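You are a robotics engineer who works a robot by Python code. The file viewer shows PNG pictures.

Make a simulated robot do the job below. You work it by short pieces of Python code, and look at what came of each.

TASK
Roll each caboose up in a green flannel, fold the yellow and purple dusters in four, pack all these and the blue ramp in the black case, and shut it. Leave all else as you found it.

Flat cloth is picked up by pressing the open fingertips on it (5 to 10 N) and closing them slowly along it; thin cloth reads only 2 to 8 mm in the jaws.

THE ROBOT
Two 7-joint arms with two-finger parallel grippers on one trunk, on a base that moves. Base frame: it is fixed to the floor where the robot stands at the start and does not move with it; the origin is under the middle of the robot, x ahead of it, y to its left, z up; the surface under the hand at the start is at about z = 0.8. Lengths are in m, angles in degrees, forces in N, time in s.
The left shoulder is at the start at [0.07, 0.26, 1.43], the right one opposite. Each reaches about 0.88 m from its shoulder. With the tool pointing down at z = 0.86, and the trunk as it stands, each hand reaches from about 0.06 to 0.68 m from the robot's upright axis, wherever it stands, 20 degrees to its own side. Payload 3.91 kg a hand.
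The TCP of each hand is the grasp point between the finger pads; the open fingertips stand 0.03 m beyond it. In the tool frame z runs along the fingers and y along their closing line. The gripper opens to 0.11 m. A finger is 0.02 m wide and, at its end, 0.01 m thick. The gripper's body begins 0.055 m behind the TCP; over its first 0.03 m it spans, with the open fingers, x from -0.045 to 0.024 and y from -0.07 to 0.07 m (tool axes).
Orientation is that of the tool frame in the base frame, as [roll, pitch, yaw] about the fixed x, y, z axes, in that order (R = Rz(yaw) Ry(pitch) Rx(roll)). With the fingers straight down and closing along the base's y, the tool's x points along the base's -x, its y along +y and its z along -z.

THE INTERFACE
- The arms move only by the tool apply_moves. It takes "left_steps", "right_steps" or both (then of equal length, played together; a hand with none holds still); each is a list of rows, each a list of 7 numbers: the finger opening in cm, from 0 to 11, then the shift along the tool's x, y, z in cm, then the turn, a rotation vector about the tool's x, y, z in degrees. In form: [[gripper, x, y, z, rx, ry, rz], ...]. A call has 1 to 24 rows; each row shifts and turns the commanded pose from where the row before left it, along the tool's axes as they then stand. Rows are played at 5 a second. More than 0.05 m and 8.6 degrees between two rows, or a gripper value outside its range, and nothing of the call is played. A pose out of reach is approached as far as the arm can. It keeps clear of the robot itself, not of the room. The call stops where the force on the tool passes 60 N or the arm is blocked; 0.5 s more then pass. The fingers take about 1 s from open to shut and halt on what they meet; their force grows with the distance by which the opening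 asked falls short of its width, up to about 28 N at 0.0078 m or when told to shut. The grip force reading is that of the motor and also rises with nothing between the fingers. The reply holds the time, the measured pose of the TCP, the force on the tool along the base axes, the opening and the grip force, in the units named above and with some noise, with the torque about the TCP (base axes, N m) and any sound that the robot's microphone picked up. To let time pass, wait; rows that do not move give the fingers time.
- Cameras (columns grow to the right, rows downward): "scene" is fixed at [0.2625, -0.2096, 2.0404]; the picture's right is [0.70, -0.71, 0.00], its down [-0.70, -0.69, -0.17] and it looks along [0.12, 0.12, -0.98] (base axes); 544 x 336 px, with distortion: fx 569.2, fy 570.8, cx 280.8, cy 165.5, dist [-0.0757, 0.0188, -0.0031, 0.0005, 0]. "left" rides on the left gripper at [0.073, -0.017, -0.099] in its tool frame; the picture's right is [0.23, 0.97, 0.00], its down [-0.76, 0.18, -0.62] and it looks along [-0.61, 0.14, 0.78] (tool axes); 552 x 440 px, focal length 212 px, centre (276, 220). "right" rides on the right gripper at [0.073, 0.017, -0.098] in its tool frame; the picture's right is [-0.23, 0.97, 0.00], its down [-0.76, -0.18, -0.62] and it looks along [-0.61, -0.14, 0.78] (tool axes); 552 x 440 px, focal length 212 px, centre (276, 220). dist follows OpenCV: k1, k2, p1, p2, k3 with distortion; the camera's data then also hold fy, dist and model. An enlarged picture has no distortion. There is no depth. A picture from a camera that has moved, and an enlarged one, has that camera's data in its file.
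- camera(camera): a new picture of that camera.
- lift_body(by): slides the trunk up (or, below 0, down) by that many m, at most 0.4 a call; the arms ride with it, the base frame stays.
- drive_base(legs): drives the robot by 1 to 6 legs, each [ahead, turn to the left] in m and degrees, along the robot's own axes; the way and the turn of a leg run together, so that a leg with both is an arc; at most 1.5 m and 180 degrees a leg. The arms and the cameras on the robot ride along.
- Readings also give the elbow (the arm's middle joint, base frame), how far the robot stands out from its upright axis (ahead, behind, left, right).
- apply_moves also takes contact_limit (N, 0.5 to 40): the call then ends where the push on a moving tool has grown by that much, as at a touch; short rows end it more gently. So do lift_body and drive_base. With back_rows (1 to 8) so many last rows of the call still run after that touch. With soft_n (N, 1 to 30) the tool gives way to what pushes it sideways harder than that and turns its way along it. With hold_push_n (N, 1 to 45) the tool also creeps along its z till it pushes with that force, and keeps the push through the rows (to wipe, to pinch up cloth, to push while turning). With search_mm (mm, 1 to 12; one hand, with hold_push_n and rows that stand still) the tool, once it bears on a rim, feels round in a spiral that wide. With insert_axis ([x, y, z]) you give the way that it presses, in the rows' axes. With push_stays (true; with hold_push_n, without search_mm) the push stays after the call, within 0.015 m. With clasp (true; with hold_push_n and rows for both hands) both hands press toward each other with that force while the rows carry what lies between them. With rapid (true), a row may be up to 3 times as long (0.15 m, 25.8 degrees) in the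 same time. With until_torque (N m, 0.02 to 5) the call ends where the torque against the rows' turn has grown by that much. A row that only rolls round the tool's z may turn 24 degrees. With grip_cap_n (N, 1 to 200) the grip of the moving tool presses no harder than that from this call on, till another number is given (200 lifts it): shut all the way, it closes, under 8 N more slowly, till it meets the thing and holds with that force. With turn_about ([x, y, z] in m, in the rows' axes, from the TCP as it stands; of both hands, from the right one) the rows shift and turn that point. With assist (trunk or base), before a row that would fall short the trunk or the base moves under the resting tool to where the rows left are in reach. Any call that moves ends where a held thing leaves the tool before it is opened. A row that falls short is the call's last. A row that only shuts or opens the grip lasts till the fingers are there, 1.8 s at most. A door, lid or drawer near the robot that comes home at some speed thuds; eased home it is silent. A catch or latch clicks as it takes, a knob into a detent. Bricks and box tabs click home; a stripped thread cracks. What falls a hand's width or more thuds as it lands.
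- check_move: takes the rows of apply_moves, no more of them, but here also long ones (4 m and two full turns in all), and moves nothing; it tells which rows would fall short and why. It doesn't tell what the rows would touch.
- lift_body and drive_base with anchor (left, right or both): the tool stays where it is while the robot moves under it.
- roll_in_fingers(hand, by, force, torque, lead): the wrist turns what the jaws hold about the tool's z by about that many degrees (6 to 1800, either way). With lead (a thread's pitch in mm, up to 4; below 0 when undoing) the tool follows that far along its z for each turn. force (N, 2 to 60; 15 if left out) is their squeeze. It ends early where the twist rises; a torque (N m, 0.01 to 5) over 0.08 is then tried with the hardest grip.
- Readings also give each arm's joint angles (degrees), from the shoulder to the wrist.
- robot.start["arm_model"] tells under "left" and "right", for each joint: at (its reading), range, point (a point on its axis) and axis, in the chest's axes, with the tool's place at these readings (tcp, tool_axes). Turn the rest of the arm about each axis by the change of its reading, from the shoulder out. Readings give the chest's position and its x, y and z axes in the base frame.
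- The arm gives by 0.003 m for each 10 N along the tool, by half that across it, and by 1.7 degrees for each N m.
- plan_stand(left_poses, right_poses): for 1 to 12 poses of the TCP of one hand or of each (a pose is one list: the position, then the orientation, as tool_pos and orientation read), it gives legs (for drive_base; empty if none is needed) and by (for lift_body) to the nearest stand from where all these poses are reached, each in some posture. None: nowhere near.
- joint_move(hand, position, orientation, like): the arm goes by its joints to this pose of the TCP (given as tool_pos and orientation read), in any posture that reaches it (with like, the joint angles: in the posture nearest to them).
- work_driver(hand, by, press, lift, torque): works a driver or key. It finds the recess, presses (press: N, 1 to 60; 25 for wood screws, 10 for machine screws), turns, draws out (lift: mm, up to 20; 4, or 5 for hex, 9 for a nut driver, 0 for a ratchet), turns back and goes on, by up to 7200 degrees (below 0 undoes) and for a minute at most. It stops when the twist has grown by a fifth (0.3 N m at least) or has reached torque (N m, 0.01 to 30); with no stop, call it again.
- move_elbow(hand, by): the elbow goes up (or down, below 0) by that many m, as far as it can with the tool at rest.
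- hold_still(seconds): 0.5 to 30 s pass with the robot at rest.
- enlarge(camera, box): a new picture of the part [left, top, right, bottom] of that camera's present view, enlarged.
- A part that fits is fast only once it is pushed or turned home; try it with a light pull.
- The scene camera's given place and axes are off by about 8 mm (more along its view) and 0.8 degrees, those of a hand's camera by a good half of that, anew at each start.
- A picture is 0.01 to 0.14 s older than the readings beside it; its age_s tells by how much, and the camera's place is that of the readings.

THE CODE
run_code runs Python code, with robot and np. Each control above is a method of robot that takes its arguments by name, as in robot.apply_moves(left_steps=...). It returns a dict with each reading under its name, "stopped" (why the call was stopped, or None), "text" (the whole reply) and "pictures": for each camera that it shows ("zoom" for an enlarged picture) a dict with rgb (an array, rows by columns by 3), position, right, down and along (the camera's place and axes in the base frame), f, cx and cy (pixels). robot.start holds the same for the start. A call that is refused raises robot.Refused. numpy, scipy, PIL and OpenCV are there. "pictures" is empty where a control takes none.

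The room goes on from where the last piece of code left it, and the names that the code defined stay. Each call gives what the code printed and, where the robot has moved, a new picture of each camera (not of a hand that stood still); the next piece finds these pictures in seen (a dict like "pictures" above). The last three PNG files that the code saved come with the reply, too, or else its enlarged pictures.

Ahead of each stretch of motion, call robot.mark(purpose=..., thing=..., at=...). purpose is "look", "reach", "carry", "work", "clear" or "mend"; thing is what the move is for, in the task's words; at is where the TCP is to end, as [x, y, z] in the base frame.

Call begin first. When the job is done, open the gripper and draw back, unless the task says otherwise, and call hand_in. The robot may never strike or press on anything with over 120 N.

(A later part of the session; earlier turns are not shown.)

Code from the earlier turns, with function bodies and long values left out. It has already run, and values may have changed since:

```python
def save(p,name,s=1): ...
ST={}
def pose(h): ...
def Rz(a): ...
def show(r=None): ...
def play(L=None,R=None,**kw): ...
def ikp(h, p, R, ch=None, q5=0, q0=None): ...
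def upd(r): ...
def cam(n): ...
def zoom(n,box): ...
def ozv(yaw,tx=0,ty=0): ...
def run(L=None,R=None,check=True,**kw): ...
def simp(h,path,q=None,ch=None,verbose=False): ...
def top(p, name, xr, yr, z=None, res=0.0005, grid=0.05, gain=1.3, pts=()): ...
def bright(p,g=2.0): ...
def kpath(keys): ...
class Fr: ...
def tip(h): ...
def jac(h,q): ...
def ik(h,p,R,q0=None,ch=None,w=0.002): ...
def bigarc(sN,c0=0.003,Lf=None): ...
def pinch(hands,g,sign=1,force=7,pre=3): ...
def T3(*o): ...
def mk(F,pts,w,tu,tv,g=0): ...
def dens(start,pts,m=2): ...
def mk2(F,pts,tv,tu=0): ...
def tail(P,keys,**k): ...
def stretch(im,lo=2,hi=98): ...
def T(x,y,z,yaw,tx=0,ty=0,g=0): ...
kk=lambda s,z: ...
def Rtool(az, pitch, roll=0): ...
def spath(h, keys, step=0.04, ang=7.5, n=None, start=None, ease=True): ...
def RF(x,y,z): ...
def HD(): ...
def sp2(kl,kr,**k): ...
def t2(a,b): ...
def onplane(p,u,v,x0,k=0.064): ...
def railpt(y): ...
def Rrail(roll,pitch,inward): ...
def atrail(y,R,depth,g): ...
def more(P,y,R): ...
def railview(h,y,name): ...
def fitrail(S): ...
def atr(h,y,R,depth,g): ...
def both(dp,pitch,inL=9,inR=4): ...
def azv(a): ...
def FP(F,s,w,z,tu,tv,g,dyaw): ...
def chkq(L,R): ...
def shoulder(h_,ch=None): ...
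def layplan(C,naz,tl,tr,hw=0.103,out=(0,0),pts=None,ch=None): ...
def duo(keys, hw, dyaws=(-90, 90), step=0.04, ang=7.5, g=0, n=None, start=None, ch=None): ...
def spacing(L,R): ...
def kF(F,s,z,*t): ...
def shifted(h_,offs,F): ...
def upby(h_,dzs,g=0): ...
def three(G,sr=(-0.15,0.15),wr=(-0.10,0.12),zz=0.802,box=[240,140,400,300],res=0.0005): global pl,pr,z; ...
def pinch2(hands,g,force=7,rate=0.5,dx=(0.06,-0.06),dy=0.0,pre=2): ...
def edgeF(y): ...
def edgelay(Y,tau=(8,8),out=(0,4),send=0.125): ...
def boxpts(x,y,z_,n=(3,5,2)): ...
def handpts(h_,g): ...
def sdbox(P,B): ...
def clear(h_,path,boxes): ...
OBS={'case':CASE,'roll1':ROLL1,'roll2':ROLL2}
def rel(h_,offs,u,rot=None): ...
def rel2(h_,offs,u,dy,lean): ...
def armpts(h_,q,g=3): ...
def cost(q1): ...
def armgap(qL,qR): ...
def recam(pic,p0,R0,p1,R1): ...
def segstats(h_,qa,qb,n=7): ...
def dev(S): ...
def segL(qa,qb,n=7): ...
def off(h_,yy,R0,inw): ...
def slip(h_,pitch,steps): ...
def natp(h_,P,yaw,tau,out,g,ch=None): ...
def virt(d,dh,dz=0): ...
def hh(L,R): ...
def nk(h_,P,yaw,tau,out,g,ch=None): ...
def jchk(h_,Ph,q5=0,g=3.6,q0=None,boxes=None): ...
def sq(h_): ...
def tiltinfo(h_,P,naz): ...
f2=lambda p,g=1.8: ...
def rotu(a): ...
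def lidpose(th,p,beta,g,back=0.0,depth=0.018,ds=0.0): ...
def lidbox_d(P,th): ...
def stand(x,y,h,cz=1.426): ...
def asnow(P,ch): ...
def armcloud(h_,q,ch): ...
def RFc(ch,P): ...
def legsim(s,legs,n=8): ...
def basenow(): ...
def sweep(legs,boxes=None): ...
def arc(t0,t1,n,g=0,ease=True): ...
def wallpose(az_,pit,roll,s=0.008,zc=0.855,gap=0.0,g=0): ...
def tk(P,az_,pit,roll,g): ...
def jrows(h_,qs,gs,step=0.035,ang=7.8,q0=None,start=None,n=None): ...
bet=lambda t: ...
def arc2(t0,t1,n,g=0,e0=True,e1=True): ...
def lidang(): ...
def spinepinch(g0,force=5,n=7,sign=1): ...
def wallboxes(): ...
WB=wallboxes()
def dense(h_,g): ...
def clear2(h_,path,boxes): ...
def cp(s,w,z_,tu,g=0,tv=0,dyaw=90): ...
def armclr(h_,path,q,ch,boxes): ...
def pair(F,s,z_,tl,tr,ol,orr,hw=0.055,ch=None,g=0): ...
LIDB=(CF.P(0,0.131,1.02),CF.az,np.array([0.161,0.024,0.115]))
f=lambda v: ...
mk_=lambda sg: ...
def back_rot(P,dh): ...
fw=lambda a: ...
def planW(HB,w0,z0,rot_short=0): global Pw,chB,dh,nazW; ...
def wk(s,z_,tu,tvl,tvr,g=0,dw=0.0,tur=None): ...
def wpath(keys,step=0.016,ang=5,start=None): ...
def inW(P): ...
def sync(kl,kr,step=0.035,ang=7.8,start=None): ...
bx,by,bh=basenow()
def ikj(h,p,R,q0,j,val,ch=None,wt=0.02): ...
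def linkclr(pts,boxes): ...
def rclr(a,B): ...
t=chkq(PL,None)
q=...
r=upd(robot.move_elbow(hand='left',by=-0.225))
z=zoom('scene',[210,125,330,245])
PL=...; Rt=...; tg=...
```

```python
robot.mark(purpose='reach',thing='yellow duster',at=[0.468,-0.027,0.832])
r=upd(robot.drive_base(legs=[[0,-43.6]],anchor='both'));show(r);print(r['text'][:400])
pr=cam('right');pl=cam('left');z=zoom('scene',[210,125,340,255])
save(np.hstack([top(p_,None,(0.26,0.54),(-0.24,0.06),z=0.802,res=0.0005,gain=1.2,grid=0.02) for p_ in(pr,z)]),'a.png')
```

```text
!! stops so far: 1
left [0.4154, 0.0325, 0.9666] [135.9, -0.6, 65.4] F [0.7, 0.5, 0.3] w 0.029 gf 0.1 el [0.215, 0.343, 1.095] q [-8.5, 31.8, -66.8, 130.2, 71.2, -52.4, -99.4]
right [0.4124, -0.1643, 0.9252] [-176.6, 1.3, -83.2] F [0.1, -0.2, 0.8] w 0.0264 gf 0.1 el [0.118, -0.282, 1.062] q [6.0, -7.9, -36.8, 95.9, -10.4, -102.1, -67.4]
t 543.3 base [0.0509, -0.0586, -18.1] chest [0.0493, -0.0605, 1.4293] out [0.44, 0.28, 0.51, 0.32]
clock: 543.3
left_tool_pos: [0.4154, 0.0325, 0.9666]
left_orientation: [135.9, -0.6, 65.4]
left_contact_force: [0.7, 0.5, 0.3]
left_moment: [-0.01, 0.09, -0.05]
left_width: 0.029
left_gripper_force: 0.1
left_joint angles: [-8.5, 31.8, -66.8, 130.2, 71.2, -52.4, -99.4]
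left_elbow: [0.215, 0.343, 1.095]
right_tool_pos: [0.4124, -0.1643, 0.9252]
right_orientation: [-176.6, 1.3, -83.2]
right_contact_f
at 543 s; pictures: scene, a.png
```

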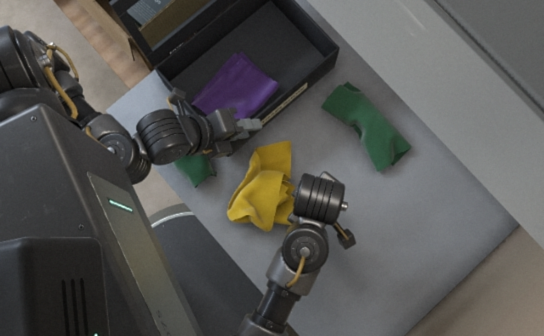

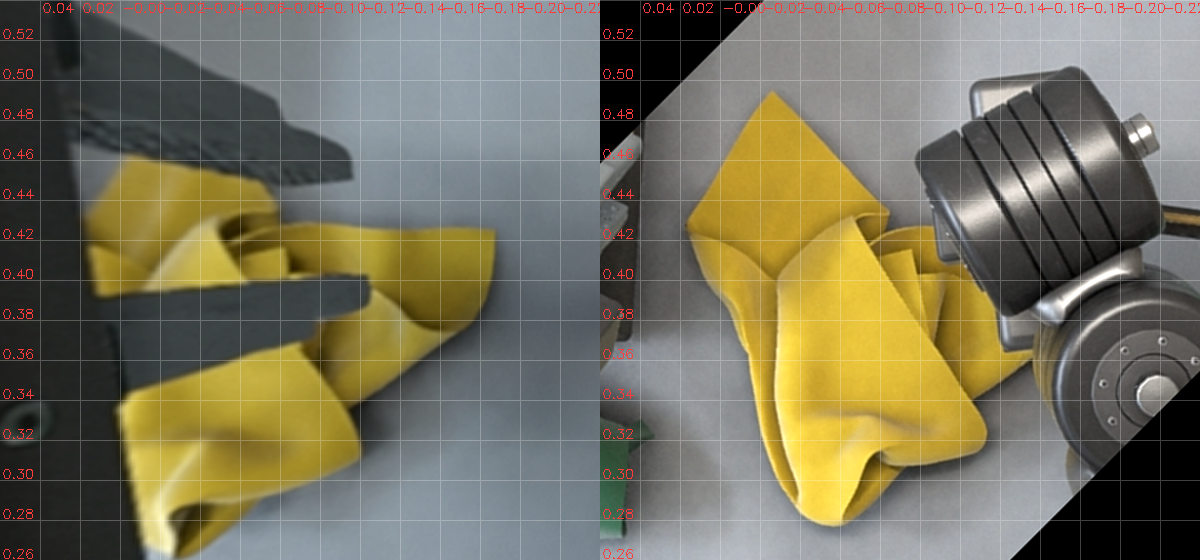

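```python
q=np.array(ST['left_joint angles']);p,R_=pose('left')
for v in np.arange(q[2],5,10):
    q,e,pts=ikj('left',p,R_,q,2,v);print(q.round(),round(e,4),pts[3].round(3))
z=zoom('right',[250,100,380,210]);save(bright(z,1.5),'a.png',1.5)
A_=np.array([0.494,-0.026,0]);B_=np.array([0.4255,-0.187,0])
azA=-44;azB=0
pA=A_-0.026*azv(azA)*0+0  # placeholder
# left: held edge runs from A toward az -136, side edge toward az 147
eA=azv(-136);nA=azv(134)
pA=A_+0.024*eA+0.0255*nA;pB=B_+np.array([-0.0245,0.020,0]);print(pA,pB)
```

```text
[ -9.  32. -67. 130.  71. -52. -99.] 0.0 [0.215 0.343 1.094]
[ -15.   29.  -57.  130.   62.  -52. -100.] 0.0 [0.178 0.339 1.092]
[ -21.   24.  -47.  130.   53.  -52. -100.] 0.0 [0.139 0.328 1.091]
[ -26.   19.  -37.  130.   42.  -52. -101.] 0.0 [0.099 0.308 1.091]
[ -30.   12.  -27.  130.   31.  -52. -102.] 0.0 [0.06  0.278 1.093]
[ -34.    4.  -17.  130.   19.  -51. -103.] 0.0 [0.026 0.238 1.098]
[ -35.   -5.   -7.  131.    6.  -51. -103.] 0.0 [0.001 0.189 1.105]
[ -36.  -15.    3.  131.   -7.  -51. -104.] 0.0 [-0.012  0.135  1.114]
[ 0.459  -0.0243  0.    ] [ 0.401 -0.167  0.   ]
at 543 s; pictures: a.png
```

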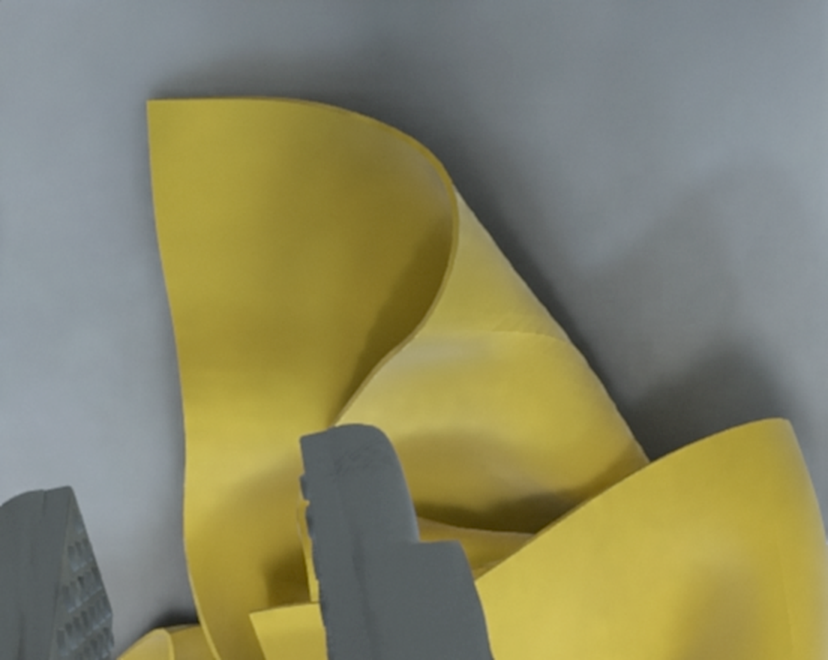

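```python
pA=A_+0.018*eA+0.020*nA;pB=np.array([0.4055,-0.172,0])
def tz(P,yaw,tx,ty,g):
    Rt=ozv(yaw,tx,ty);return (np.array(P,float)-0.03*Rt[:,2],Rt,g)
tA=5*azv(44)[:2]
kl=[tz([0.475,-0.03,0.925],-122,27,-10,2.6),tz([0.478,-0.04,0.865],-132,11,0,2.6),tz([*pA[:2],0.825],-136,*tA,2.6)]
kr=[tz([0.41,-0.175,0.875],94,3,1,2.6),tz([0.407,-0.175,0.85],92,1,1,2.6),tz([*pB[:2],0.825],90,0,1,2.6)]
L,R=sync(kl,kr,step=0.028,ang=7)
clear2('left',L,WB);print(hh(L,R));simp('left',L,verbose=True);simp('right',R);print(chkq(L,R))
clear2('left',[tz([*pA[:2],0.80],-136,*tA,2.6)],WB)
for a,B,g in L[::2]:
    print(ikj('left',a,B,np.array(ST['left_joint angles']),2,-60)[0].round(),ikj('left',a,B,np.array(ST['left_joint angles']),2,-30)[0].round())
```

```text
left {'near': (0.044, 9), 'far': (0.159, 9), 'front': (0.007, 9), 'back': (0.161, 1), 'lid': (0.124, 1), 'minz': 0.8241}
[0.091 0.064 0.045 0.034 0.026 0.016 0.015 0.013 0.017]
1 [0.428 0.017 0.966] [  -6.   28.  -65.  129.   74.  -59. -106.] 0.0 el [0.22 0.32 1.08] j5pt [0.24 0.08 1.1 ]
2 [ 0.448 -0.007  0.961] [  -1.   20.  -60.  125.   83.  -68. -123.] 0.0 el [0.24 0.26 1.06] j5pt [0.27 0.03 1.1 ]
3 [ 0.46  -0.023  0.953] [  -8.   -3.  -33.  120.   84.  -69. -161.] 0.0001 el [0.16 0.14 1.05] j5pt [ 0.31 -0.03  1.12]
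4 [ 0.464 -0.03   0.943] [  -7.  -10.  -26.  115.   84.  -69. -172.] 0.0067 el [0.16 0.09 1.06] j5pt [ 0.33 -0.05  1.12]
5 [ 0.468 -0.035  0.927] [  -4.  -10.  -26.  108.   84.  -71. -172.] 0.0137 el [0.17 0.09 1.06] j5pt [ 0.34 -0.06  1.1 ]
6 [ 0.471 -0.038  0.908] [  -1.   -9.  -27.  100.   84.  -74. -172.] 0.0186 el [0.19 0.09 1.06] j5pt [ 0.36 -0.07  1.08]
7 [ 0.472 -0.04   0.888] [  14.   12.  -61.   97.   80.  -99. -134.] 0.0 el [0.31 0.18 1.07] j5pt [ 0.37 -0.04  1.05]
8 [ 0.468 -0.031  0.866] [  11.    9.  -53.   92.   77.  -98. -142.] 0.0 el [0.29 0.17 1.06] j5pt [ 0.38 -0.05  1.04]
9 [ 0.465 -0.026  0.855] [   9.    7.  -49.   89.   76.  -97. -145.] 0.0 el [0.28 0.16 1.06] j5pt [ 0.38 -0.05  1.03]
left 9 rows; err 0.0186 elbow [0.16 0.09 1.05] [0.31 0.32 1.08] j5pt y -0.07 j5 74.0 84.0 j6 -99.0 end q [   9.    7.  -49.   89.   76.  -97. -145.]
right 9 rows; err 0.0 elbow [ 0.11 -0.29  1.06] [ 0.12 -0.28  1.06] j5pt y -0.22 j5 -10.0 -7.0 j6 -102.0 end q [  6.  -7. -37.  84.  -7. -92. -63.]
left hand would fall short: row 4, 5, 6, 7 (row 4: the arm would meet the robot's body; short by 0.011 m and 5.0 degrees; another posture of the arm reaches the last pose; with assist the robot looks for a place from which the rows are in reach)
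left {'near': (0.044, 1), 'far': (0.155, 1), 'front': (0.005, 1), 'back': (0.196, 1), 'lid': (0.201, 1), 'minz': 0.7991}
[  -9.   26.  -60.  129.   70.  -59. -107.] [ -25.   10.  -30.  129.   39.  -58. -110.]
[ 13.  34. -60. 123. -13. -83. -24.] [  -9.   -6.  -30.  120.   81.  -68. -163.]
[  9.  21. -60. 113.  52. -91. -99.] [ -2.  14. -30. 115. -17. -90. -60.]
[  13.   12.  -60.   97.   77.  -98. -132.] [  1.   8. -30. 104.  -1. -94. -83.]
[  11.    7.  -52.   87.   84.  -98. -151.] [   1.    6.  -30.   97.   13.  -94. -100.]
at 543 s; pictures: scene
```

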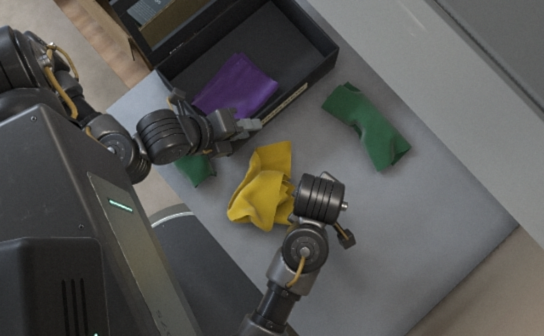

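```python
for yw,tl in((-136,5),(-136,9),(-128,5),(-128,9),(-122,7)):
    k=tz([*pA[:2],0.80],yw,*(tl*azv(yw+180)[:2]),2.6);P_=k[0]+dense('left',2.6)@k[1].T;d=sdbox(P_,WB['front']);i=np.argmin(d)
    q1,e,ea,pts=ikp('left',k[0],k[1],q5=10,q0=[1,6,-30,97,13,-94,-100])
    print(yw,tl,round(d[i],3),dense('left',2.6)[i].round(3),q1.round(),pts[3].round(2))
yw=-128;tA=7*azv(yw+180)[:2]
kH=tz([pA[0],pA[1]-0.002,0.828],yw,*tA,2.6)
for q5 in(0,20,40):
    q1,e,ea,pts=ikp('left',kH[0],kH[1],q5=q5,q0=[1,6,-30,97,13,-94,-100])
    for via in(None,tz([0.475,-0.045,0.90],-125,10,-8,2.6)):
        qq=[q1]
        if via is not None:
            qv,e2,_,_=ikj('left',via[0],via[1],(q1+np.array(ST['left_joint angles']))/2,4,25)[0],0,0,0;qq=[qv,q1]
        L=jrows('left',qq,[2.6]*len(qq),step=0.028,ang=7)
        R=spath('right',[tz([*pB[:2],0.828],90,0,1,2.6)],n=len(L))
        print(q5,[x.round() for x in qq],len(L));clear2('left',L,{'near':WB['near'],'front':WB['front']});print(hh(L,R));simp('left',L);print(chkq(L,R))
```

```text
-136 5 0.005 [ 0.024 -0.07  -0.055] [  0.   5. -29.  92.  10. -90. -99.] [0.23 0.18 1.05]
-136 9 0.009 [ 0.024 -0.07  -0.055] [  3.   9. -37.  92.  10. -90. -91.] [0.25 0.19 1.05]
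-128 5 0.011 [ 0.024 -0.07  -0.055] [  1.   5. -29.  91.  10. -90. -91.] [0.23 0.17 1.05]
-128 9 0.016 [ 0.024 -0.07  -0.055] [  3.   9. -36.  91.  10. -91. -84.] [0.25 0.19 1.05]
-122 7 0.016 [ 0.074 -0.037 -0.085] [  2.   7. -32.  91.  10. -91. -82.] [0.24 0.18 1.05]
0 [array([  2.,   7., -30.,  97.,   0., -96., -80.])] 9
left {'near': (0.027, 4), 'front': (0.018, 9), 'minz': 0.8268}
[0.094 0.073 0.05  0.033 0.022 0.02  0.016 0.017 0.019]
left 9 rows; err 0.0 elbow [0.22 0.19 1.05] [0.26 0.33 1.09] j5pt y -0.01 j5 25.0 69.0 j6 -96.0 end q [  4.   9. -38.  96.  25. -96. -96.]
every row is in reach
0 [array([  -2.,    6.,  -29.,  113.,   25.,  -95., -101.]), array([  2.,   7., -30.,  97.,   0., -96., -80.])] 10
left {'near': (0.047, 10), 'front': (0.018, 10), 'minz': 0.8268}
[0.095 0.072 0.05  0.037 0.032 0.031 0.028 0.021 0.017 0.019]
left 10 rows; err 0.0 elbow [0.21 0.18 1.05] [0.27 0.33 1.09] j5pt y -0.02 j5 46.0 71.0 j6 -98.0 end q [   7.    9.  -46.   94.   46.  -97. -111.]
every row is in reach
20 [array([  3.,   9., -37.,  96.,  20., -96., -93.])] 9
left {'near': (0.02, 4), 'front': (0.012, 6), 'minz': 0.8268}
[0.096 0.076 0.057 0.04  0.032 0.024 0.019 0.018 0.019]
left 9 rows; err 0.0 elbow [0.22 0.19 1.06] [0.26 0.33 1.09] j5pt y -0.01 j5 33.0 70.0 j6 -96.0 end q [   5.    9.  -41.   95.   33.  -96. -102.]
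every row is in reach
20 [array([  -2.,    6.,  -29.,  113.,   25.,  -95., -101.]), array([  3.,   9., -37.,  96.,  20., -96., -93.])] 10
left {'near': (0.047, 10), 'front': (0.018, 10), 'minz': 0.8268}
[0.094 0.076 0.064 0.057 0.047 0.035 0.028 0.018 0.017 0.019]
left 10 rows; err 0.0 elbow [0.22 0.18 1.06] [0.28 0.33 1.09] j5pt y -0.03 j5 59.0 71.0 j6 -99.0 end q [   9.    9.  -50.   92.   59.  -98. -120.]
every row is in reach
40 [array([   6.,    9.,  -44.,   95.,   40.,  -97., -107.])] 8
left {'near': (0.015, 4), 'front': (0.008, 5), 'minz': 0.8268}
[0.096 0.076 0.057 0.044 0.032 0.024 0.02  0.019]
left 8 rows; err 0.0 elbow [0.22 0.18 1.06] [0.27 0.33 1.09] j5pt y -0.02 j5 43.0 70.0 j6 -97.0 end q [   6.    9.  -45.   94.   43.  -97. -109.]
every row is in reach
40 [array([  -2.,    6.,  -29.,  113.,   25.,  -95., -102.]), array([   6.,    9.,  -44.,   95.,   40.,  -97., -107.])] 10
left {'near': (0.047, 10), 'front': (0.018, 10), 'minz': 0.8268}
[0.094 0.073 0.056 0.047 0.042 0.036 0.027 0.016 0.015 0.019]
left 10 rows; err 0.0 elbow [0.21 0.18 1.05] [0.27 0.33 1.09] j5pt y -0.02 j5 46.0 70.0 j6 -98.0 end q [   7.    9.  -46.   94.   46.  -97. -111.]
every row is in reach
at 543 s; pictures: scene
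```

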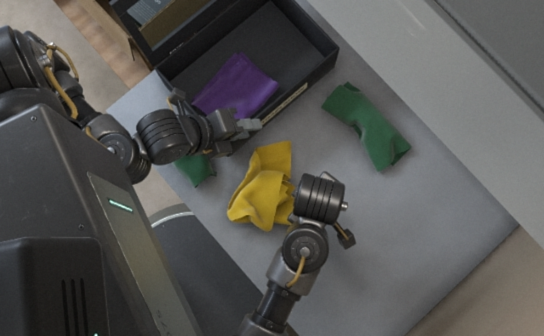

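```python
q1,e,ea,pts=ikp('left',kH[0],kH[1],q5=0,q0=[1,6,-30,97,13,-94,-100])
L=jrows('left',[q1],[2.6],step=0.028,ang=7);R=spath('right',[tz([*pB[:2],0.828],90,0,1,2.6)],n=len(L))
robot.mark(purpose='reach',thing='yellow duster',at=L[-1][0].tolist())
r=run(L,R)
pr=cam('right');pl=cam('left')
a=top(pl,None,(0.42,0.52),(-0.075,0.025),z=0.801,res=0.0002,gain=1.1,grid=0.02,pts=[pA]);b=top(pr,None,(0.355,0.455),(-0.22,-0.12),z=0.801,res=0.0002,gain=1.3,grid=0.02,pts=[pB])
save(np.hstack([a,b]),'a.png');print(tip('left'),tip('right'))
```

```text
left 9 rows; err 0.0 elbow [0.22 0.19 1.05] [0.26 0.33 1.09] j5pt y -0.01 j5 25.0 69.0 j6 -96.0 end q [  4.   9. -38.  96.  25. -96. -96.]
right 9 rows; err 0.0 elbow [ 0.12 -0.29  1.06] [ 0.12 -0.28  1.06] j5pt y -0.21 j5 -10.0 -7.0 j6 -101.0 end q [  6.  -7. -37.  84.  -7. -93. -63.]
check: every row is in reach
  !! stops so far: 1
left [0.4651, -0.0285, 0.8581] [179.8, -6.9, 52.0] F [0.3, 0.3, 0.3] w 0.0259 gf 0.0 el [0.244, 0.186, 1.053] q [2.0, 7.8, -32.7, 96.8, 8.4, -95.7, -85.8]
right [0.405, -0.1732, 0.8576] [-179.9, 1.1, -90.0] F [0.1, -0.2, 0.7] w 0.0264 gf 0.0 el [0.116, -0.291, 1.06] q [6.2, -6.5, -37.2, 84.5, -8.0, -92.9, -62.4]
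t 546.2 base [0.0509, -0.0586, -18.0] chest [0.0496, -0.0603, 1.4293] out [0.44, 0.28, 0.36, 0.32]
[ 0.4674 -0.0257  0.8283] [ 0.4051 -0.1726  0.8276]
at 546 s; pictures: scene, right, left, a.png
```

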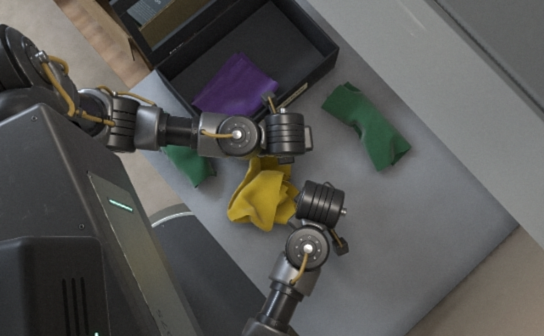

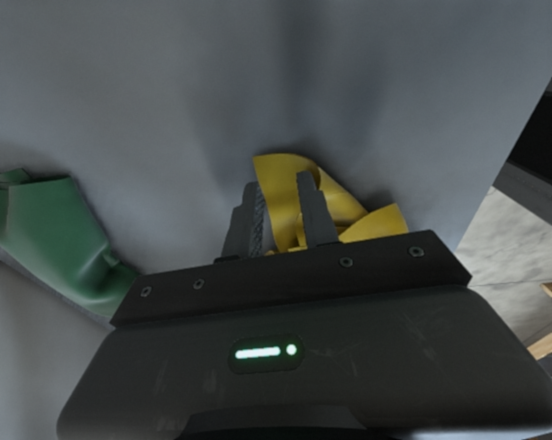

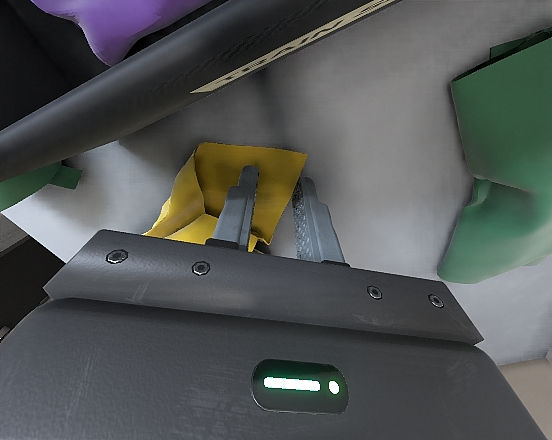

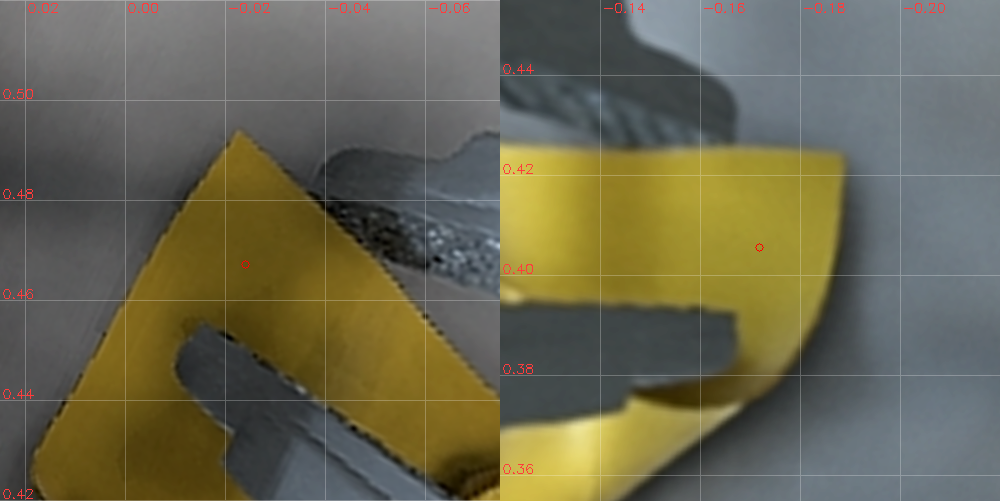

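```python
L,R=sp2([tz([*pA[:2],0.8065],yw,*tA,2.6)],[tz([pB[0]+0.0005,pB[1]-0.001,0.806],90,0,1,2.6)],step=0.012)
print(L[-1][1][:,1].round(2),R[-1][1][:,1].round(2))
r=run(L,R)
robot.mark(purpose='work',thing='yellow duster',at=L[-1][0].tolist())
g=2.6;n=6;gs=[round(g-g/n*i,3) for i in range(1,n)]+[0.0]
mk_=lambda sg:[[g,0,0,0,0,0,0]]*4+[[x,0,sg*(g-0.5)/2/(n-1) if i>0 else 0,0,0,0,0] for i,x in enumerate(gs)]+[[0,0,0,0,0,0,0]]
r=play(L=mk_(-1),R=mk_(1),hold_push_n=7);show(r);print(tip('left'),tip('right'))
zl=zoom('left',[200,110,360,240]);zr=zoom('right',[200,110,360,240]);save(np.hstack([bright(zl,1.6),bright(zr,1.7)]),'a.png',1.2)
```

```text
[ 0.79 -0.62  0.  ] [-1.  0.  0.]
left 2 rows; err 0.0 elbow [0.24 0.18 1.05] [0.24 0.19 1.05] j5pt y 0.01 j5 8.0 8.0 j6 -94.0 end q [  2.   7. -32.  93.   8. -92. -86.]
right 2 rows; err 0.0 elbow [ 0.12 -0.29  1.06] [ 0.12 -0.29  1.06] j5pt y -0.21 j5 -8.0 -8.0 j6 -91.0 end q [  7.  -6. -38.  80.  -8. -89. -62.]
check: every row is in reach
  !! stops so far: 1
left [0.4645, -0.0274, 0.8353] [-179.6, -7.0, 51.9] F [0.2, 0.2, 0.3] w 0.0259 gf 0.2 el [0.243, 0.182, 1.053] q [1.9, 7.2, -32.3, 92.3, 8.0, -92.0, -85.8]
right [0.4058, -0.174, 0.8359] [-179.9, 1.1, -90.0] F [-0.1, -0.1, 0.6] w 0.0264 gf 0.1 el [0.119, -0.294, 1.061] q [6.8, -6.3, -37.6, 80.0, -8.0, -88.8, -62.0]
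t 547.0 base [0.0509, -0.0586, -18.0] chest [0.0497, -0.0607, 1.4293] out [0.44, 0.28, 0.36, 0.32]
  !! stops so far: 1
left [0.4575, -0.0215, 0.8323] [179.9, -6.9, 51.9] F [1.6, -0.4, 7.3] w 0.0022 gf 6.1 el [0.236, 0.189, 1.053] q [0.6, 7.8, -32.2, 93.2, 7.8, -91.0, -85.6]
right [0.3963, -0.1739, 0.8315] [180.0, 1.0, -90.1] F [1.0, -0.1, 4.6] w 0.0019 gf 4.2 el [0.112, -0.296, 1.059] q [5.9, -5.6, -38.2, 80.6, -8.0, -88.4, -61.4]
t 549.9 base [0.0509, -0.0586, -18.0] chest [0.0486, -0.0605, 1.4294] out [0.43, 0.28, 0.37, 0.32]
[ 0.4598 -0.0187  0.8025] [ 0.3963 -0.1734  0.8015]
at 550 s; pictures: scene, right, left, a.png
```

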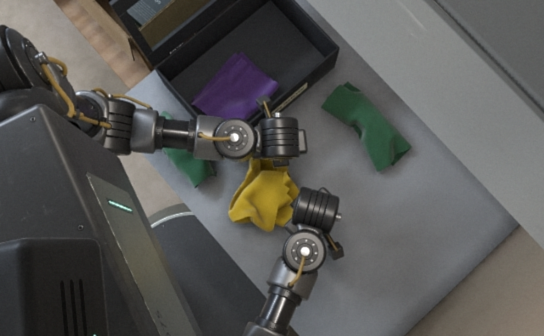

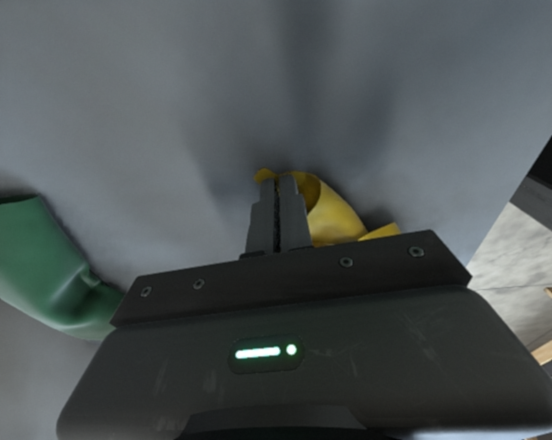

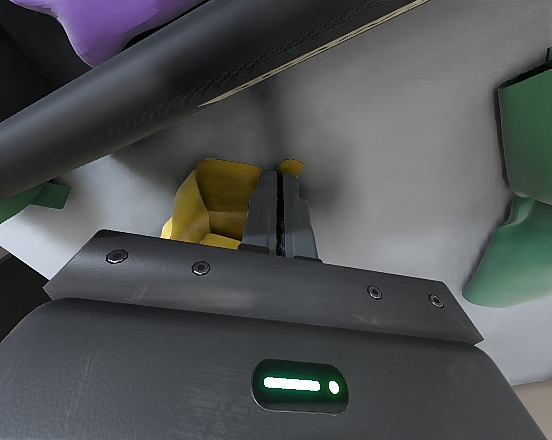

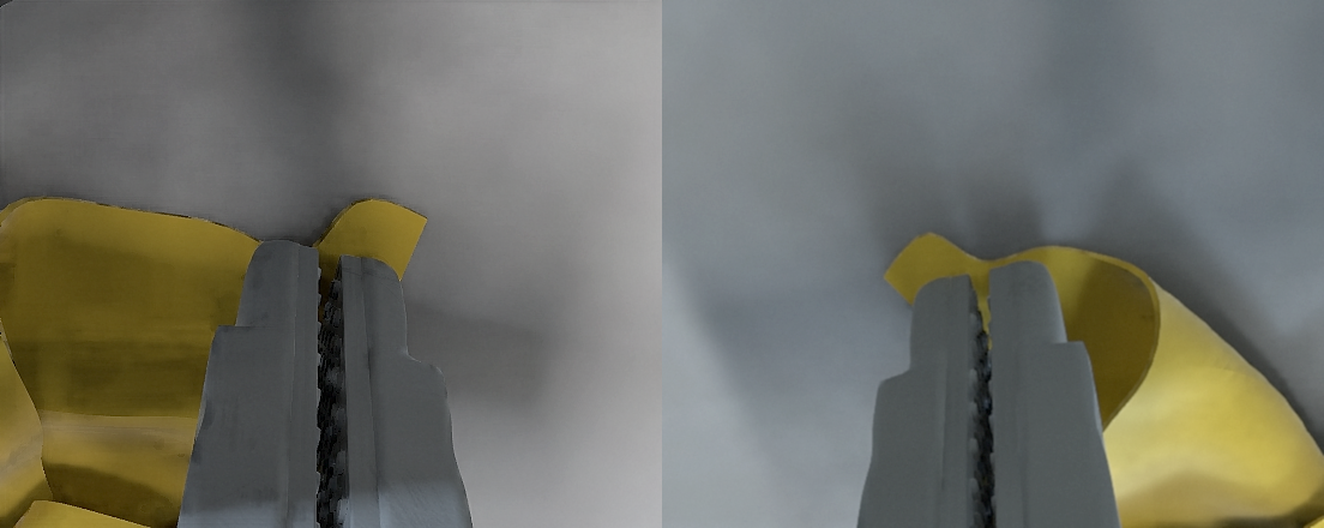

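```python
OBS.pop('yellow',None)
bx,by,bh=basenow();hw=0.108
def pk(F,s,z_,tl,tr,ol=0,orr=0,hw=0.108,ch=None,g=0):return pair(F,s,z_,tl,tr,ol,orr,hw=hw,ch=ch,g=g)
def plan(cx,cy,az,h,verbose=False):
    F=Fr(np.array([cx,cy,0.]),azv(az));ch=stand(bx,by,h,1.429);dh=h-bh
    o=np.array([bx,by,0]);bk=lambda k:(o+Rz(-dh)@(k[0]-o),Rz(-dh)@k[1],k[2])
    top_=pk(F,0.085,1.125,56,54,4,6,ch=ch);topb=[bk(k) for k in top_]
    c0=(tip('left')+tip('right'))/2;ct=(topb[0][0]+topb[1][0])/2
    F1=Fr(np.array([c0[0]+0.008,c0[1]-0.022,0.]),azv(-25));F2=Fr(np.array([*(0.5*(c0+ct)[:2]+[0.01,-0.01]),0.]),azv((-25+az-dh)/2))
    k1=[(tz(tip('left')+[0.002,-0.008,0.03],-127,5,3,0),tz(tip('right')+[0,-0.012,0.03],85,2,0,0)),pk(F1,0,0.90,9,9,3,3,hw=0.095),pk(F2,0,1.01,32,32,3,5,hw=0.104),tuple(topb)]
    L1,R1=wpath(k1,step=0.032,ang=7)
    k2=[pk(F,0.062,1.085,50,48,4,6,ch=ch),pk(F,-0.005,1.02,36,33,3,6,ch=ch),pk(F,-0.075,0.95,16,14,2,6,ch=ch),pk(F,-0.05,0.925,12,10,2,5,ch=ch),pk(F,0.01,0.875,6,5,1,4,ch=ch),pk(F,0.055,0.81,2,2,0,2,ch=ch)]
    L2,R2=wpath(k2,step=0.025,ang=7,start=top_)
    ql=armclr('left',L1,None,None,{'lid':LIDB});qr,_,_=simp('right',R1)
    armclr('left',L2,ql,ch,{'lid':LIDB});simp('right',R2,q=qr,ch=ch);clear('left',L1+L2,OBS);clear('right',R2,OBS)
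    print(chkq(L1,R1));print(chkq(L1[::2]+asnow(L2,ch),R1[::2]+asnow(R2,ch)))
    return F,L1,R1,k2
for a in[(0.425,-0.19,-50,bh),(0.425,-0.245,-62,-28)]:
    print(a);plan(*a)
top(cam('scene'),'a.png',(0.2,0.72),(-0.45,0.1),res=0.0007)
```

```text
(0.425, -0.19, -50, -18.0)
  left err 0.0 j2 margin 9 {'lid': -0.03} j5 2.0 12.0 j6 -99.0 j4 127.0 end [ 32.  23. -62. 126.   5. -79. -51.] el [0.43 0.22 1.13]
right 14 rows; err 0.0228 elbow [ 0.05 -0.6   1.05] [ 0.34 -0.3   1.39] j5pt y -0.37 j5 -20.0 2.0 j6 -99.0 end q [  88.   20. -142.  144.   -0.  -99.   71.]
  left err 0.0 j2 margin 1.5 {'lid': -0.031} j5 3.0 10.0 j6 -101.0 j4 126.0 end [  19.  -10.  -24.   64.    7.  -83. -103.] el [0.31 0.05 1.09]
right 19 rows; err 0.0202 elbow [ 0.1  -0.58  1.06] [ 0.35 -0.31  1.39] j5pt y -0.36 j5 -0.0 84.0 j6 -107.0 end q [  5.  -2. -38.  86.  71. -89. -91.]
left {'case': (0.007, 1), 'roll1': (0.019, 33), 'roll2': (0.086, 1), 'wall': 0.248, 'minz': 0.8097}
right {'case': (0.217, 12), 'roll1': (0.169, 19), 'roll2': (0.238, 12), 'wall': 0.09, 'minz': 0.8095}
right hand would fall short: row 12, 13, 14 (row 12: joint 4 at its end (1 is at the shoulder); short by 0.007 m and 1.0 degrees; the last pose is in reach with the trunk moved by -0.4 m; with assist the robot looks for a place from which the rows are in reach)
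right hand would fall short: row 7, 8, 9, 17, 18, 19, 20, 21, 22, 23, 24 (row 7: joint 4 at its end (1 is at the shoulder); short by 0.033 m and 6.0 degrees; another posture of the arm reaches the last pose; with assist the robot looks for a place from which the rows are in reach)
(0.425, -0.245, -62, -28)
  left err 0.0 j2 margin 9 {'lid': -0.017} j5 5.0 12.0 j6 -99.0 j4 125.0 end [ 27.  20. -53. 123.   9. -78. -64.] el [0.4  0.21 1.11]
right 15 rows; err 0.0066 elbow [ 0.06 -0.61  1.05] [ 0.31 -0.3   1.35] j5pt y -0.37 j5 -25.0 2.0 j6 -99.0 end q [  81.   28. -128.  144.   -2.  -96.   60.]
  left err 0.0 j2 margin 2.3 {'lid': 0.039} j5 5.0 9.0 j6 -101.0 j4 124.0 end [  22.  -10.  -21.   60.    5.  -82. -106.] el [ 0.35 -0.    1.1 ]
right 19 rows; err 0.0041 elbow [ 0.07 -0.62  1.06] [ 0.22 -0.31  1.35] j5pt y -0.4 j5 -1.0 80.0 j6 -108.0 end q [  7.  -5. -36.  82.  65. -87. -85.]
left {'case': (0.007, 1), 'roll1': (0.027, 34), 'roll2': (0.085, 1), 'wall': 0.167, 'minz': 0.8097}
right {'case': (0.233, 11), 'roll1': (0.215, 19), 'roll2': (0.258, 11), 'wall': 0.065, 'minz': 0.8095}
right hand would fall short: row 14, 15 (row 14: joint 4 at its end (1 is at the shoulder); short by 0.007 m and 1.0 degrees; the last pose is in reach with the trunk moved by -0.4 m; with assist the robot looks for a place from which the rows are in reach)
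right hand would fall short: row 7, 8, 16, 17, 18, 19, 20, 21 (row 7: joint 4 at its end (1 is at the shoulder); short by 0.016 m and 3.0 degrees; another posture of the arm reaches the last pose; with assist the robot looks for a place from which the rows are in reach)
at 550 s; pictures: scene, a.png
```

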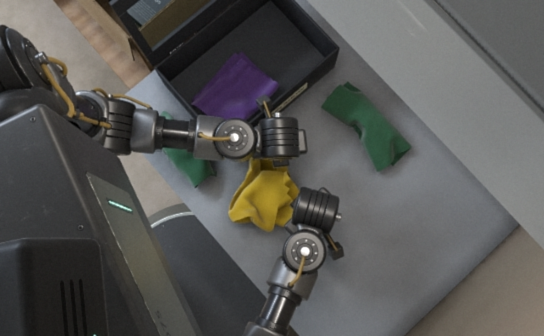

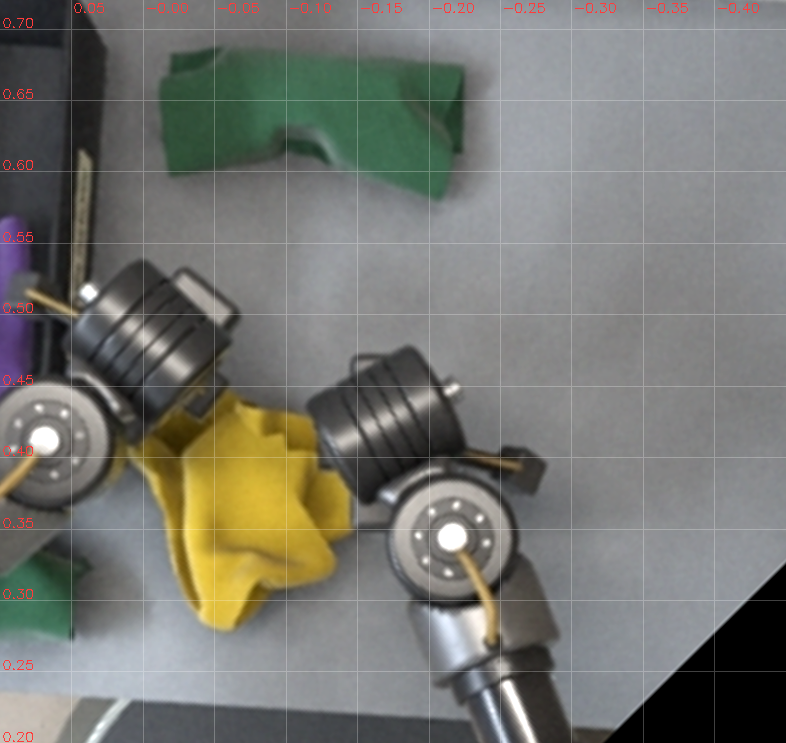

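```python
def plan2(cx,cy,az,back,oL=2,oR=4):
    F=Fr(np.array([cx,cy,0.]),azv(az));b=np.array([bx,by,0])-back*azv(bh);ch=stand(b[0],b[1],bh,1.429)
    k0=(tz(tip('left')+[0.002,-0.01,0.035],-127,7,2,0),tz(tip('right')+[0,-0.012,0.035],86,5,0,0))
    L0,R0=wpath([k0],step=0.014)
    ql,_,_=simp('left',L0);qr,_,_=simp('right',R0)
    for t in np.linspace(0,1,5):
        b_=np.array([bx,by,0])-t*back*azv(bh);c_=stand(b_[0],b_[1],bh,1.429)
        ql,e1,_,p1=ik('left',k0[0][0],k0[0][1],ql,ch=c_);qr,e2,_,p2=ik('right',k0[1][0],k0[1][1],qr,ch=c_)
    print('after backing',ql.round(),qr.round(),p1[3].round(2),p2[3].round(2))
    top_=pk(F,0.085,1.125,70,70,oL,oR,ch=ch)
    c0=(tip('left')+tip('right'))/2;ct=F.P(0.085,0,0)
    F1=Fr(np.array([c0[0]+0.008,c0[1]-0.03,0.]),azv(-25));F2=Fr(np.array([*(0.5*(c0+ct)[:2]+[0.005,-0.01]),0.]),azv((-25+az)/2))
    k1=[pk(F1,0,0.90,21,21,oL,oR,hw=0.095,ch=ch),pk(F2,0,1.01,48,48,oL,oR,hw=0.104,ch=ch),top_]
    L1,R1=wpath(k1,step=0.032,ang=7.5,start=k0)
    k2=[pk(F,0.062,1.085,63,63,oL,oR,ch=ch),pk(F,-0.005,1.02,50,50,oL,oR,ch=ch),pk(F,-0.075,0.95,34,34,oL,oR,ch=ch),pk(F,-0.05,0.925,27,27,oL,oR,ch=ch),pk(F,0.01,0.875,16,16,oL,oR,ch=ch),pk(F,0.055,0.81,4,4,oL/2,oR/2,ch=ch)]
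    L2,R2=wpath(k2,step=0.025,ang=7,start=top_)
    ql=armclr('left',L1,ql,ch,{'lid':LIDB});qr,_,_=simp('right',R1,q=qr,ch=ch)
    armclr('left',L2,ql,ch,{'lid':LIDB});simp('right',R2,q=qr,ch=ch);clear('left',L1+L2,OBS);clear('right',R2,OBS)
    print(chkq(asnow(L1,ch),asnow(R1,ch)));print(chkq(asnow(L1[::3]+L2,ch),asnow(R1[::3]+R2,ch)))
    return F,L0,R0,k1,k2
for a in[(0.41,-0.195,-50,0.10),(0.41,-0.195,-50,0.14)]:
    print(a);plan2(*a)
```

```text
(0.41, -0.195, -50, 0.1)
left 4 rows; err 0.0 elbow [0.23 0.19 1.05] [0.23 0.2  1.05] j5pt y 0.01 j5 8.0 9.0 j6 -93.0 end q [ -0.   9. -33. 101.   9. -93. -84.]
right 4 rows; err 0.0 elbow [ 0.1  -0.32  1.05] [ 0.11 -0.3   1.06] j5pt y -0.22 j5 -8.0 -6.0 j6 -91.0 end q [  5.  -2. -42.  91.  -6. -91. -57.]
after backing [ 11.   2. -25.  85.   6. -90. -90.] [ 15.  -8. -32.  75.  -8. -87. -63.] [0.2  0.17 1.06] [ 0.08 -0.27  1.08]
  left err 0.0 j2 margin 9 {'lid': 0.141} j5 6.0 10.0 j6 -90.0 j4 112.0 end [ 13.   0. -31. 110.   9. -52. -91.] el [0.2  0.15 1.07]
right 14 rows; err 0.0 elbow [-0.03 -0.45  1.06] [ 0.07 -0.28  1.09] j5pt y -0.28 j5 -7.0 64.0 j6 -87.0 end q [  9.  24. -58. 135.  64. -53. -88.]
  left err 0.0 j2 margin 1.3 {'lid': 0.142} j5 1.0 11.0 j6 -82.0 j4 116.0 end [ 36. -14. -19.  34.   1. -68. -99.] el [0.3  0.03 1.15]
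right 19 rows; err 0.0 elbow [-0.07 -0.44  1.05] [ 0.07 -0.26  1.08] j5pt y -0.28 j5 53.0 84.0 j6 -86.0 end q [ 12. -10. -20.  74.  53. -81. -89.]
left {'case': (0.011, 1), 'roll1': (0.035, 33), 'roll2': (0.098, 1), 'wall': 0.243, 'minz': 0.8092}
right {'case': (0.237, 13), 'roll1': (0.185, 19), 'roll2': (0.241, 12), 'wall': 0.081, 'minz': 0.8091}
every row is in reach
every row is in reach
(0.41, -0.195, -50, 0.14)
left 4 rows; err 0.0 elbow [0.23 0.19 1.05] [0.23 0.2  1.05] j5pt y 0.01 j5 8.0 9.0 j6 -93.0 end q [ -0.   9. -33. 101.   9. -93. -84.]
right 4 rows; err 0.0 elbow [ 0.1  -0.32  1.05] [ 0.11 -0.3   1.06] j5pt y -0.22 j5 -8.0 -6.0 j6 -91.0 end q [  5.  -2. -42.  91.  -6. -91. -57.]
after backing [ 17.  -0. -22.  76.   4. -88. -92.] [ 21. -10. -29.  66.  -9. -84. -65.] [0.19 0.15 1.08] [ 0.08 -0.26  1.09]
  left err 0.0 j2 margin 8.3 {'lid': 0.155} j5 5.0 9.0 j6 -87.0 j4 105.0 end [ 17.  -3. -27. 103.   7. -50. -92.] el [0.18 0.14 1.08]
right 14 rows; err 0.0 elbow [-0.05 -0.43  1.06] [ 0.07 -0.26  1.09] j5pt y -0.28 j5 -7.0 50.0 j6 -84.0 end q [ 11.  22. -50. 129.  50. -55. -79.]
  left err 0.0128 j2 margin 1.8 {'lid': 0.165} j5 -0.0 7.0 j6 -80.0 j4 110.0 end [  49.  -16.  -15.   10.    0.  -56. -100.] el [0.31 0.01 1.21]
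right 19 rows; err 0.0 elbow [-0.09 -0.42  1.05] [ 0.06 -0.25  1.09] j5pt y -0.28 j5 44.0 70.0 j6 -84.0 end q [ 18. -11. -16.  66.  44. -79. -84.]
left {'case': (0.011, 1), 'roll1': (0.035, 33), 'roll2': (0.098, 1), 'wall': 0.243, 'minz': 0.8092}
right {'case': (0.235, 13), 'roll1': (0.185, 19), 'roll2': (0.238, 12), 'wall': 0.083, 'minz': 0.8091}
every row is in reach
left hand would fall short: row 24 (row 24: the arm is stretched; short by 0.014 m and 2.0 degrees; the last pose is in reach with the trunk moved by -0.15 m; with assist the robot looks for a place from which the rows are in reach)
at 550 s; pictures: scene
```

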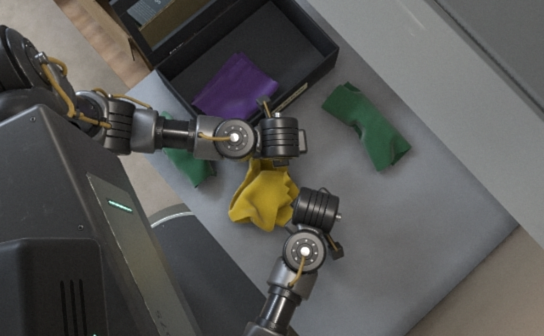

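```python
import io,contextlib
def quiet(f,*a,**k):
    with contextlib.redirect_stdout(io.StringIO()):return f(*a,**k)
def plan3(cx,cy,az,back,oR,ts,oL=2,h=None):
    F=Fr(np.array([cx,cy,0.]),azv(az));b=np.array([bx,by,0])-back*azv(bh);ch=stand(b[0],b[1],bh,1.429)
    k0=(tz(tip('left')+[0.002,-0.01,0.035],-127,7,2,0),tz(tip('right')+[0,-0.012,0.035],86,5,0,0))
    qr=ik('right',k0[1][0],k0[1][1],[15,-8,-32,75,-8,-87,-63],ch=ch)[0]
    top_=pk(F,0.085,1.105,66,66*ts,oL,oR,ch=ch)
    c0=(tip('left')+tip('right'))/2;ct=F.P(0.085,0,0)
    F1=Fr(np.array([c0[0]+0.015,c0[1]-0.03,0.]),azv(-25));F2=Fr(np.array([*(0.5*(c0+ct)[:2]+[0.015,-0.01]),0.]),azv((-25+az)/2))
    k1=[pk(F1,0,0.90,21,21*ts,oL,oR*.3,hw=0.095,ch=ch),pk(F2,0,1.0,46,46*ts,oL,oR*.7,hw=0.104,ch=ch),top_]
    L1,R1=wpath(k1,step=0.032,ang=7.5,start=k0)
    k2=[pk(F,0.062,1.075,61,61*ts,oL,oR,ch=ch),pk(F,-0.005,1.012,49,49*ts,oL,oR*.8,ch=ch),pk(F,-0.075,0.945,34,34*ts,oL,oR*.6,ch=ch),pk(F,-0.05,0.922,27,27*ts,oL,oR*.5,ch=ch),pk(F,0.01,0.872,16,16*ts,oL,oR*.3,ch=ch),pk(F,0.055,0.81,4,4,oL/2,oR*.1,ch=ch)]
    L2,R2=wpath(k2,step=0.025,ang=7,start=top_)
    q=qr;Q=[];E=[];er=0
    for a,B,g in R1+R2:
        q,e,ea,pts=ik('right',a,B,q,ch=ch);Q.append(q);E.append(pts[3]);er=max(er,e)
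    Q=np.array(Q);E=np.array(E);print(back,oR,ts,'err',round(er,4),'elbow y',E[:,1].min().round(3),'j2',Q[:,1].min().round(),Q[:,1].max().round(),'j4',Q[:,3].max().round(),'j5',Q[:,4].min().round(),Q[:,4].max().round(),'j6',Q[:,5].min().round(),Q[:,5].max().round())
    return F,ch,k0,k1,k2,L1,R1,L2,R2
for ts in(0.7,0.85,1.0):
    for oR in(-25,-15,-6,4,14):plan3(0.41,-0.195,-50,0.105,oR,ts)
```

```text
0.105 -25 0.7 err 0.0004 elbow y -0.311 j2 -15.0 -0.0 j4 128.0 j5 -22.0 84.0 j6 -114.0 -84.0
0.105 -15 0.7 err 0.0001 elbow y -0.299 j2 -11.0 2.0 j4 132.0 j5 -8.0 69.0 j6 -101.0 -83.0
0.105 -6 0.7 err 0.0 elbow y -0.288 j2 -8.0 3.0 j4 133.0 j5 -7.0 30.0 j6 -93.0 -85.0
0.105 4 0.7 err 0.0 elbow y -0.417 j2 -7.0 17.0 j4 133.0 j5 -7.0 4.0 j6 -92.0 -86.0
0.105 14 0.7 err 0.0 elbow y -0.52 j2 -7.0 31.0 j4 132.0 j5 -7.0 7.0 j6 -100.0 -86.0
0.105 -25 0.85 err 0.0032 elbow y -0.44 j2 -19.0 20.0 j4 129.0 j5 -84.0 -8.0 j6 -87.0 -42.0
0.105 -15 0.85 err 0.0001 elbow y -0.449 j2 -10.0 21.0 j4 132.0 j5 -84.0 -6.0 j6 -87.0 -55.0
0.105 -6 0.85 err 0.0001 elbow y -0.466 j2 -8.0 22.0 j4 134.0 j5 -84.0 -3.0 j6 -87.0 -50.0
0.105 4 0.85 err 0.0001 elbow y -0.591 j2 -7.0 41.0 j4 134.0 j5 -29.0 17.0 j6 -89.0 -80.0
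0.105 14 0.85 err 0.0 elbow y -0.57 j2 -7.0 36.0 j4 133.0 j5 -11.0 16.0 j6 -97.0 -85.0
0.105 -25 1.0 err 0.0 elbow y -0.403 j2 -10.0 13.0 j4 127.0 j5 -84.0 -8.0 j6 -86.0 -37.0
0.105 -15 1.0 err 0.0 elbow y -0.402 j2 -9.0 13.0 j4 131.0 j5 -84.0 -7.0 j6 -86.0 -48.0
0.105 -6 1.0 err 0.0 elbow y -0.335 j2 -7.0 1.0 j4 132.0 j5 -58.0 -3.0 j6 -86.0 -55.0
0.105 4 1.0 err 0.0 elbow y -0.396 j2 -8.0 17.0 j4 132.0 j5 -7.0 56.0 j6 -86.0 -56.0
0.105 14 1.0 err 0.0 elbow y -0.511 j2 -7.0 28.0 j4 131.0 j5 -7.0 52.0 j6 -104.0 -79.0
at 550 s; pictures: none, as the robot has not moved
```

```python
for ts,oR in((0.72,-3),(0.75,-2),(0.8,-2),(1.0,-1),(1.0,-3)):
    F,ch,k0,k1,k2,L1,R1,L2,R2=plan3(0.41,-0.195,-50,0.105,oR,ts)
L0,R0=wpath([k0],step=0.014)
robot.mark(purpose='work',thing='yellow duster',at=L0[-1][0].tolist())
r=run(L0,R0)
if r['left_width']>0.001 and r['right_width']>0.001:
    r=upd(robot.drive_base(legs=[[-0.105,0]],anchor='both'));show(r)
zl=zoom('left',[140,90,400,260]);zr=zoom('right',[160,90,420,260]);save(np.hstack([bright(zl,1.4),bright(zr,1.6)]),'a.png',1.2)
```

```text
0.105 -3 0.72 err 0.0 elbow y -0.293 j2 -8.0 4.0 j4 134.0 j5 -7.0 15.0 j6 -91.0 -86.0
0.105 -2 0.75 err 0.0 elbow y -0.304 j2 -8.0 5.0 j4 134.0 j5 -7.0 13.0 j6 -91.0 -85.0
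0.105 -2 0.8 err 0.0 elbow y -0.348 j2 -7.0 12.0 j4 134.0 j5 -7.0 37.0 j6 -90.0 -81.0
0.105 -1 1.0 err 0.0 elbow y -0.322 j2 -7.0 7.0 j4 133.0 j5 -7.0 14.0 j6 -87.0 -57.0
0.105 -3 1.0 err 0.0 elbow y -0.301 j2 -7.0 3.0 j4 133.0 j5 -23.0 -2.0 j6 -87.0 -57.0
left 4 rows; err 0.0 elbow [0.23 0.19 1.05] [0.23 0.2  1.05] j5pt y 0.01 j5 8.0 9.0 j6 -93.0 end q [ -0.   9. -33. 101.   9. -93. -84.]
right 4 rows; err 0.0 elbow [ 0.1  -0.32  1.05] [ 0.11 -0.3   1.06] j5pt y -0.22 j5 -8.0 -6.0 j6 -91.0 end q [  5.  -2. -42.  91.  -6. -91. -57.]
check: every row is in reach
  !! stops so far: 1
left [0.4577, -0.0282, 0.8642] [175.9, -5.7, 53.2] F [0.3, 0.2, 0.1] w 0.0019 gf 5.3 el [0.23, 0.197, 1.053] q [-0.7, 8.7, -32.1, 100.8, 8.1, -92.9, -84.4]
right [0.3929, -0.1852, 0.8638] [-175.3, 0.3, -93.8] F [0.1, -0.1, 0.3] w 0.0019 gf 4.0 el [0.096, -0.316, 1.055] q [4.6, -1.6, -41.6, 91.0, -5.8, -91.2, -56.8]
t 551.1 base [0.0509, -0.0586, -18.0] chest [0.0493, -0.0605, 1.4294] out [0.43, 0.28, 0.37, 0.33]
  !! stops so far: 1
  !! cut short: leg 1
left [0.4588, -0.0289, 0.8639] [176.0, -5.7, 53.2] F [0.1, 0.2, -0.2] w 0.0019 gf 5.3 el [0.201, 0.168, 1.06] q [9.2, 2.6, -24.8, 86.9, 4.6, -90.7, -89.2]
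right [0.3947, -0.1858, 0.8638] [-175.4, 0.3, -93.8] F [-0.1, -0.2, 0.3] w 0.0019 gf 3.9 el [0.083, -0.278, 1.073] q [13.8, -7.1, -32.8, 76.8, -8.7, -87.7, -62.0]
t 553.5 base [-0.0317, -0.0347, -17.8] chest [-0.0303, -0.0345, 1.4294] out [0.52, 0.28, 0.33, 0.32]
at 554 s; pictures: scene, right, left, a.png
```

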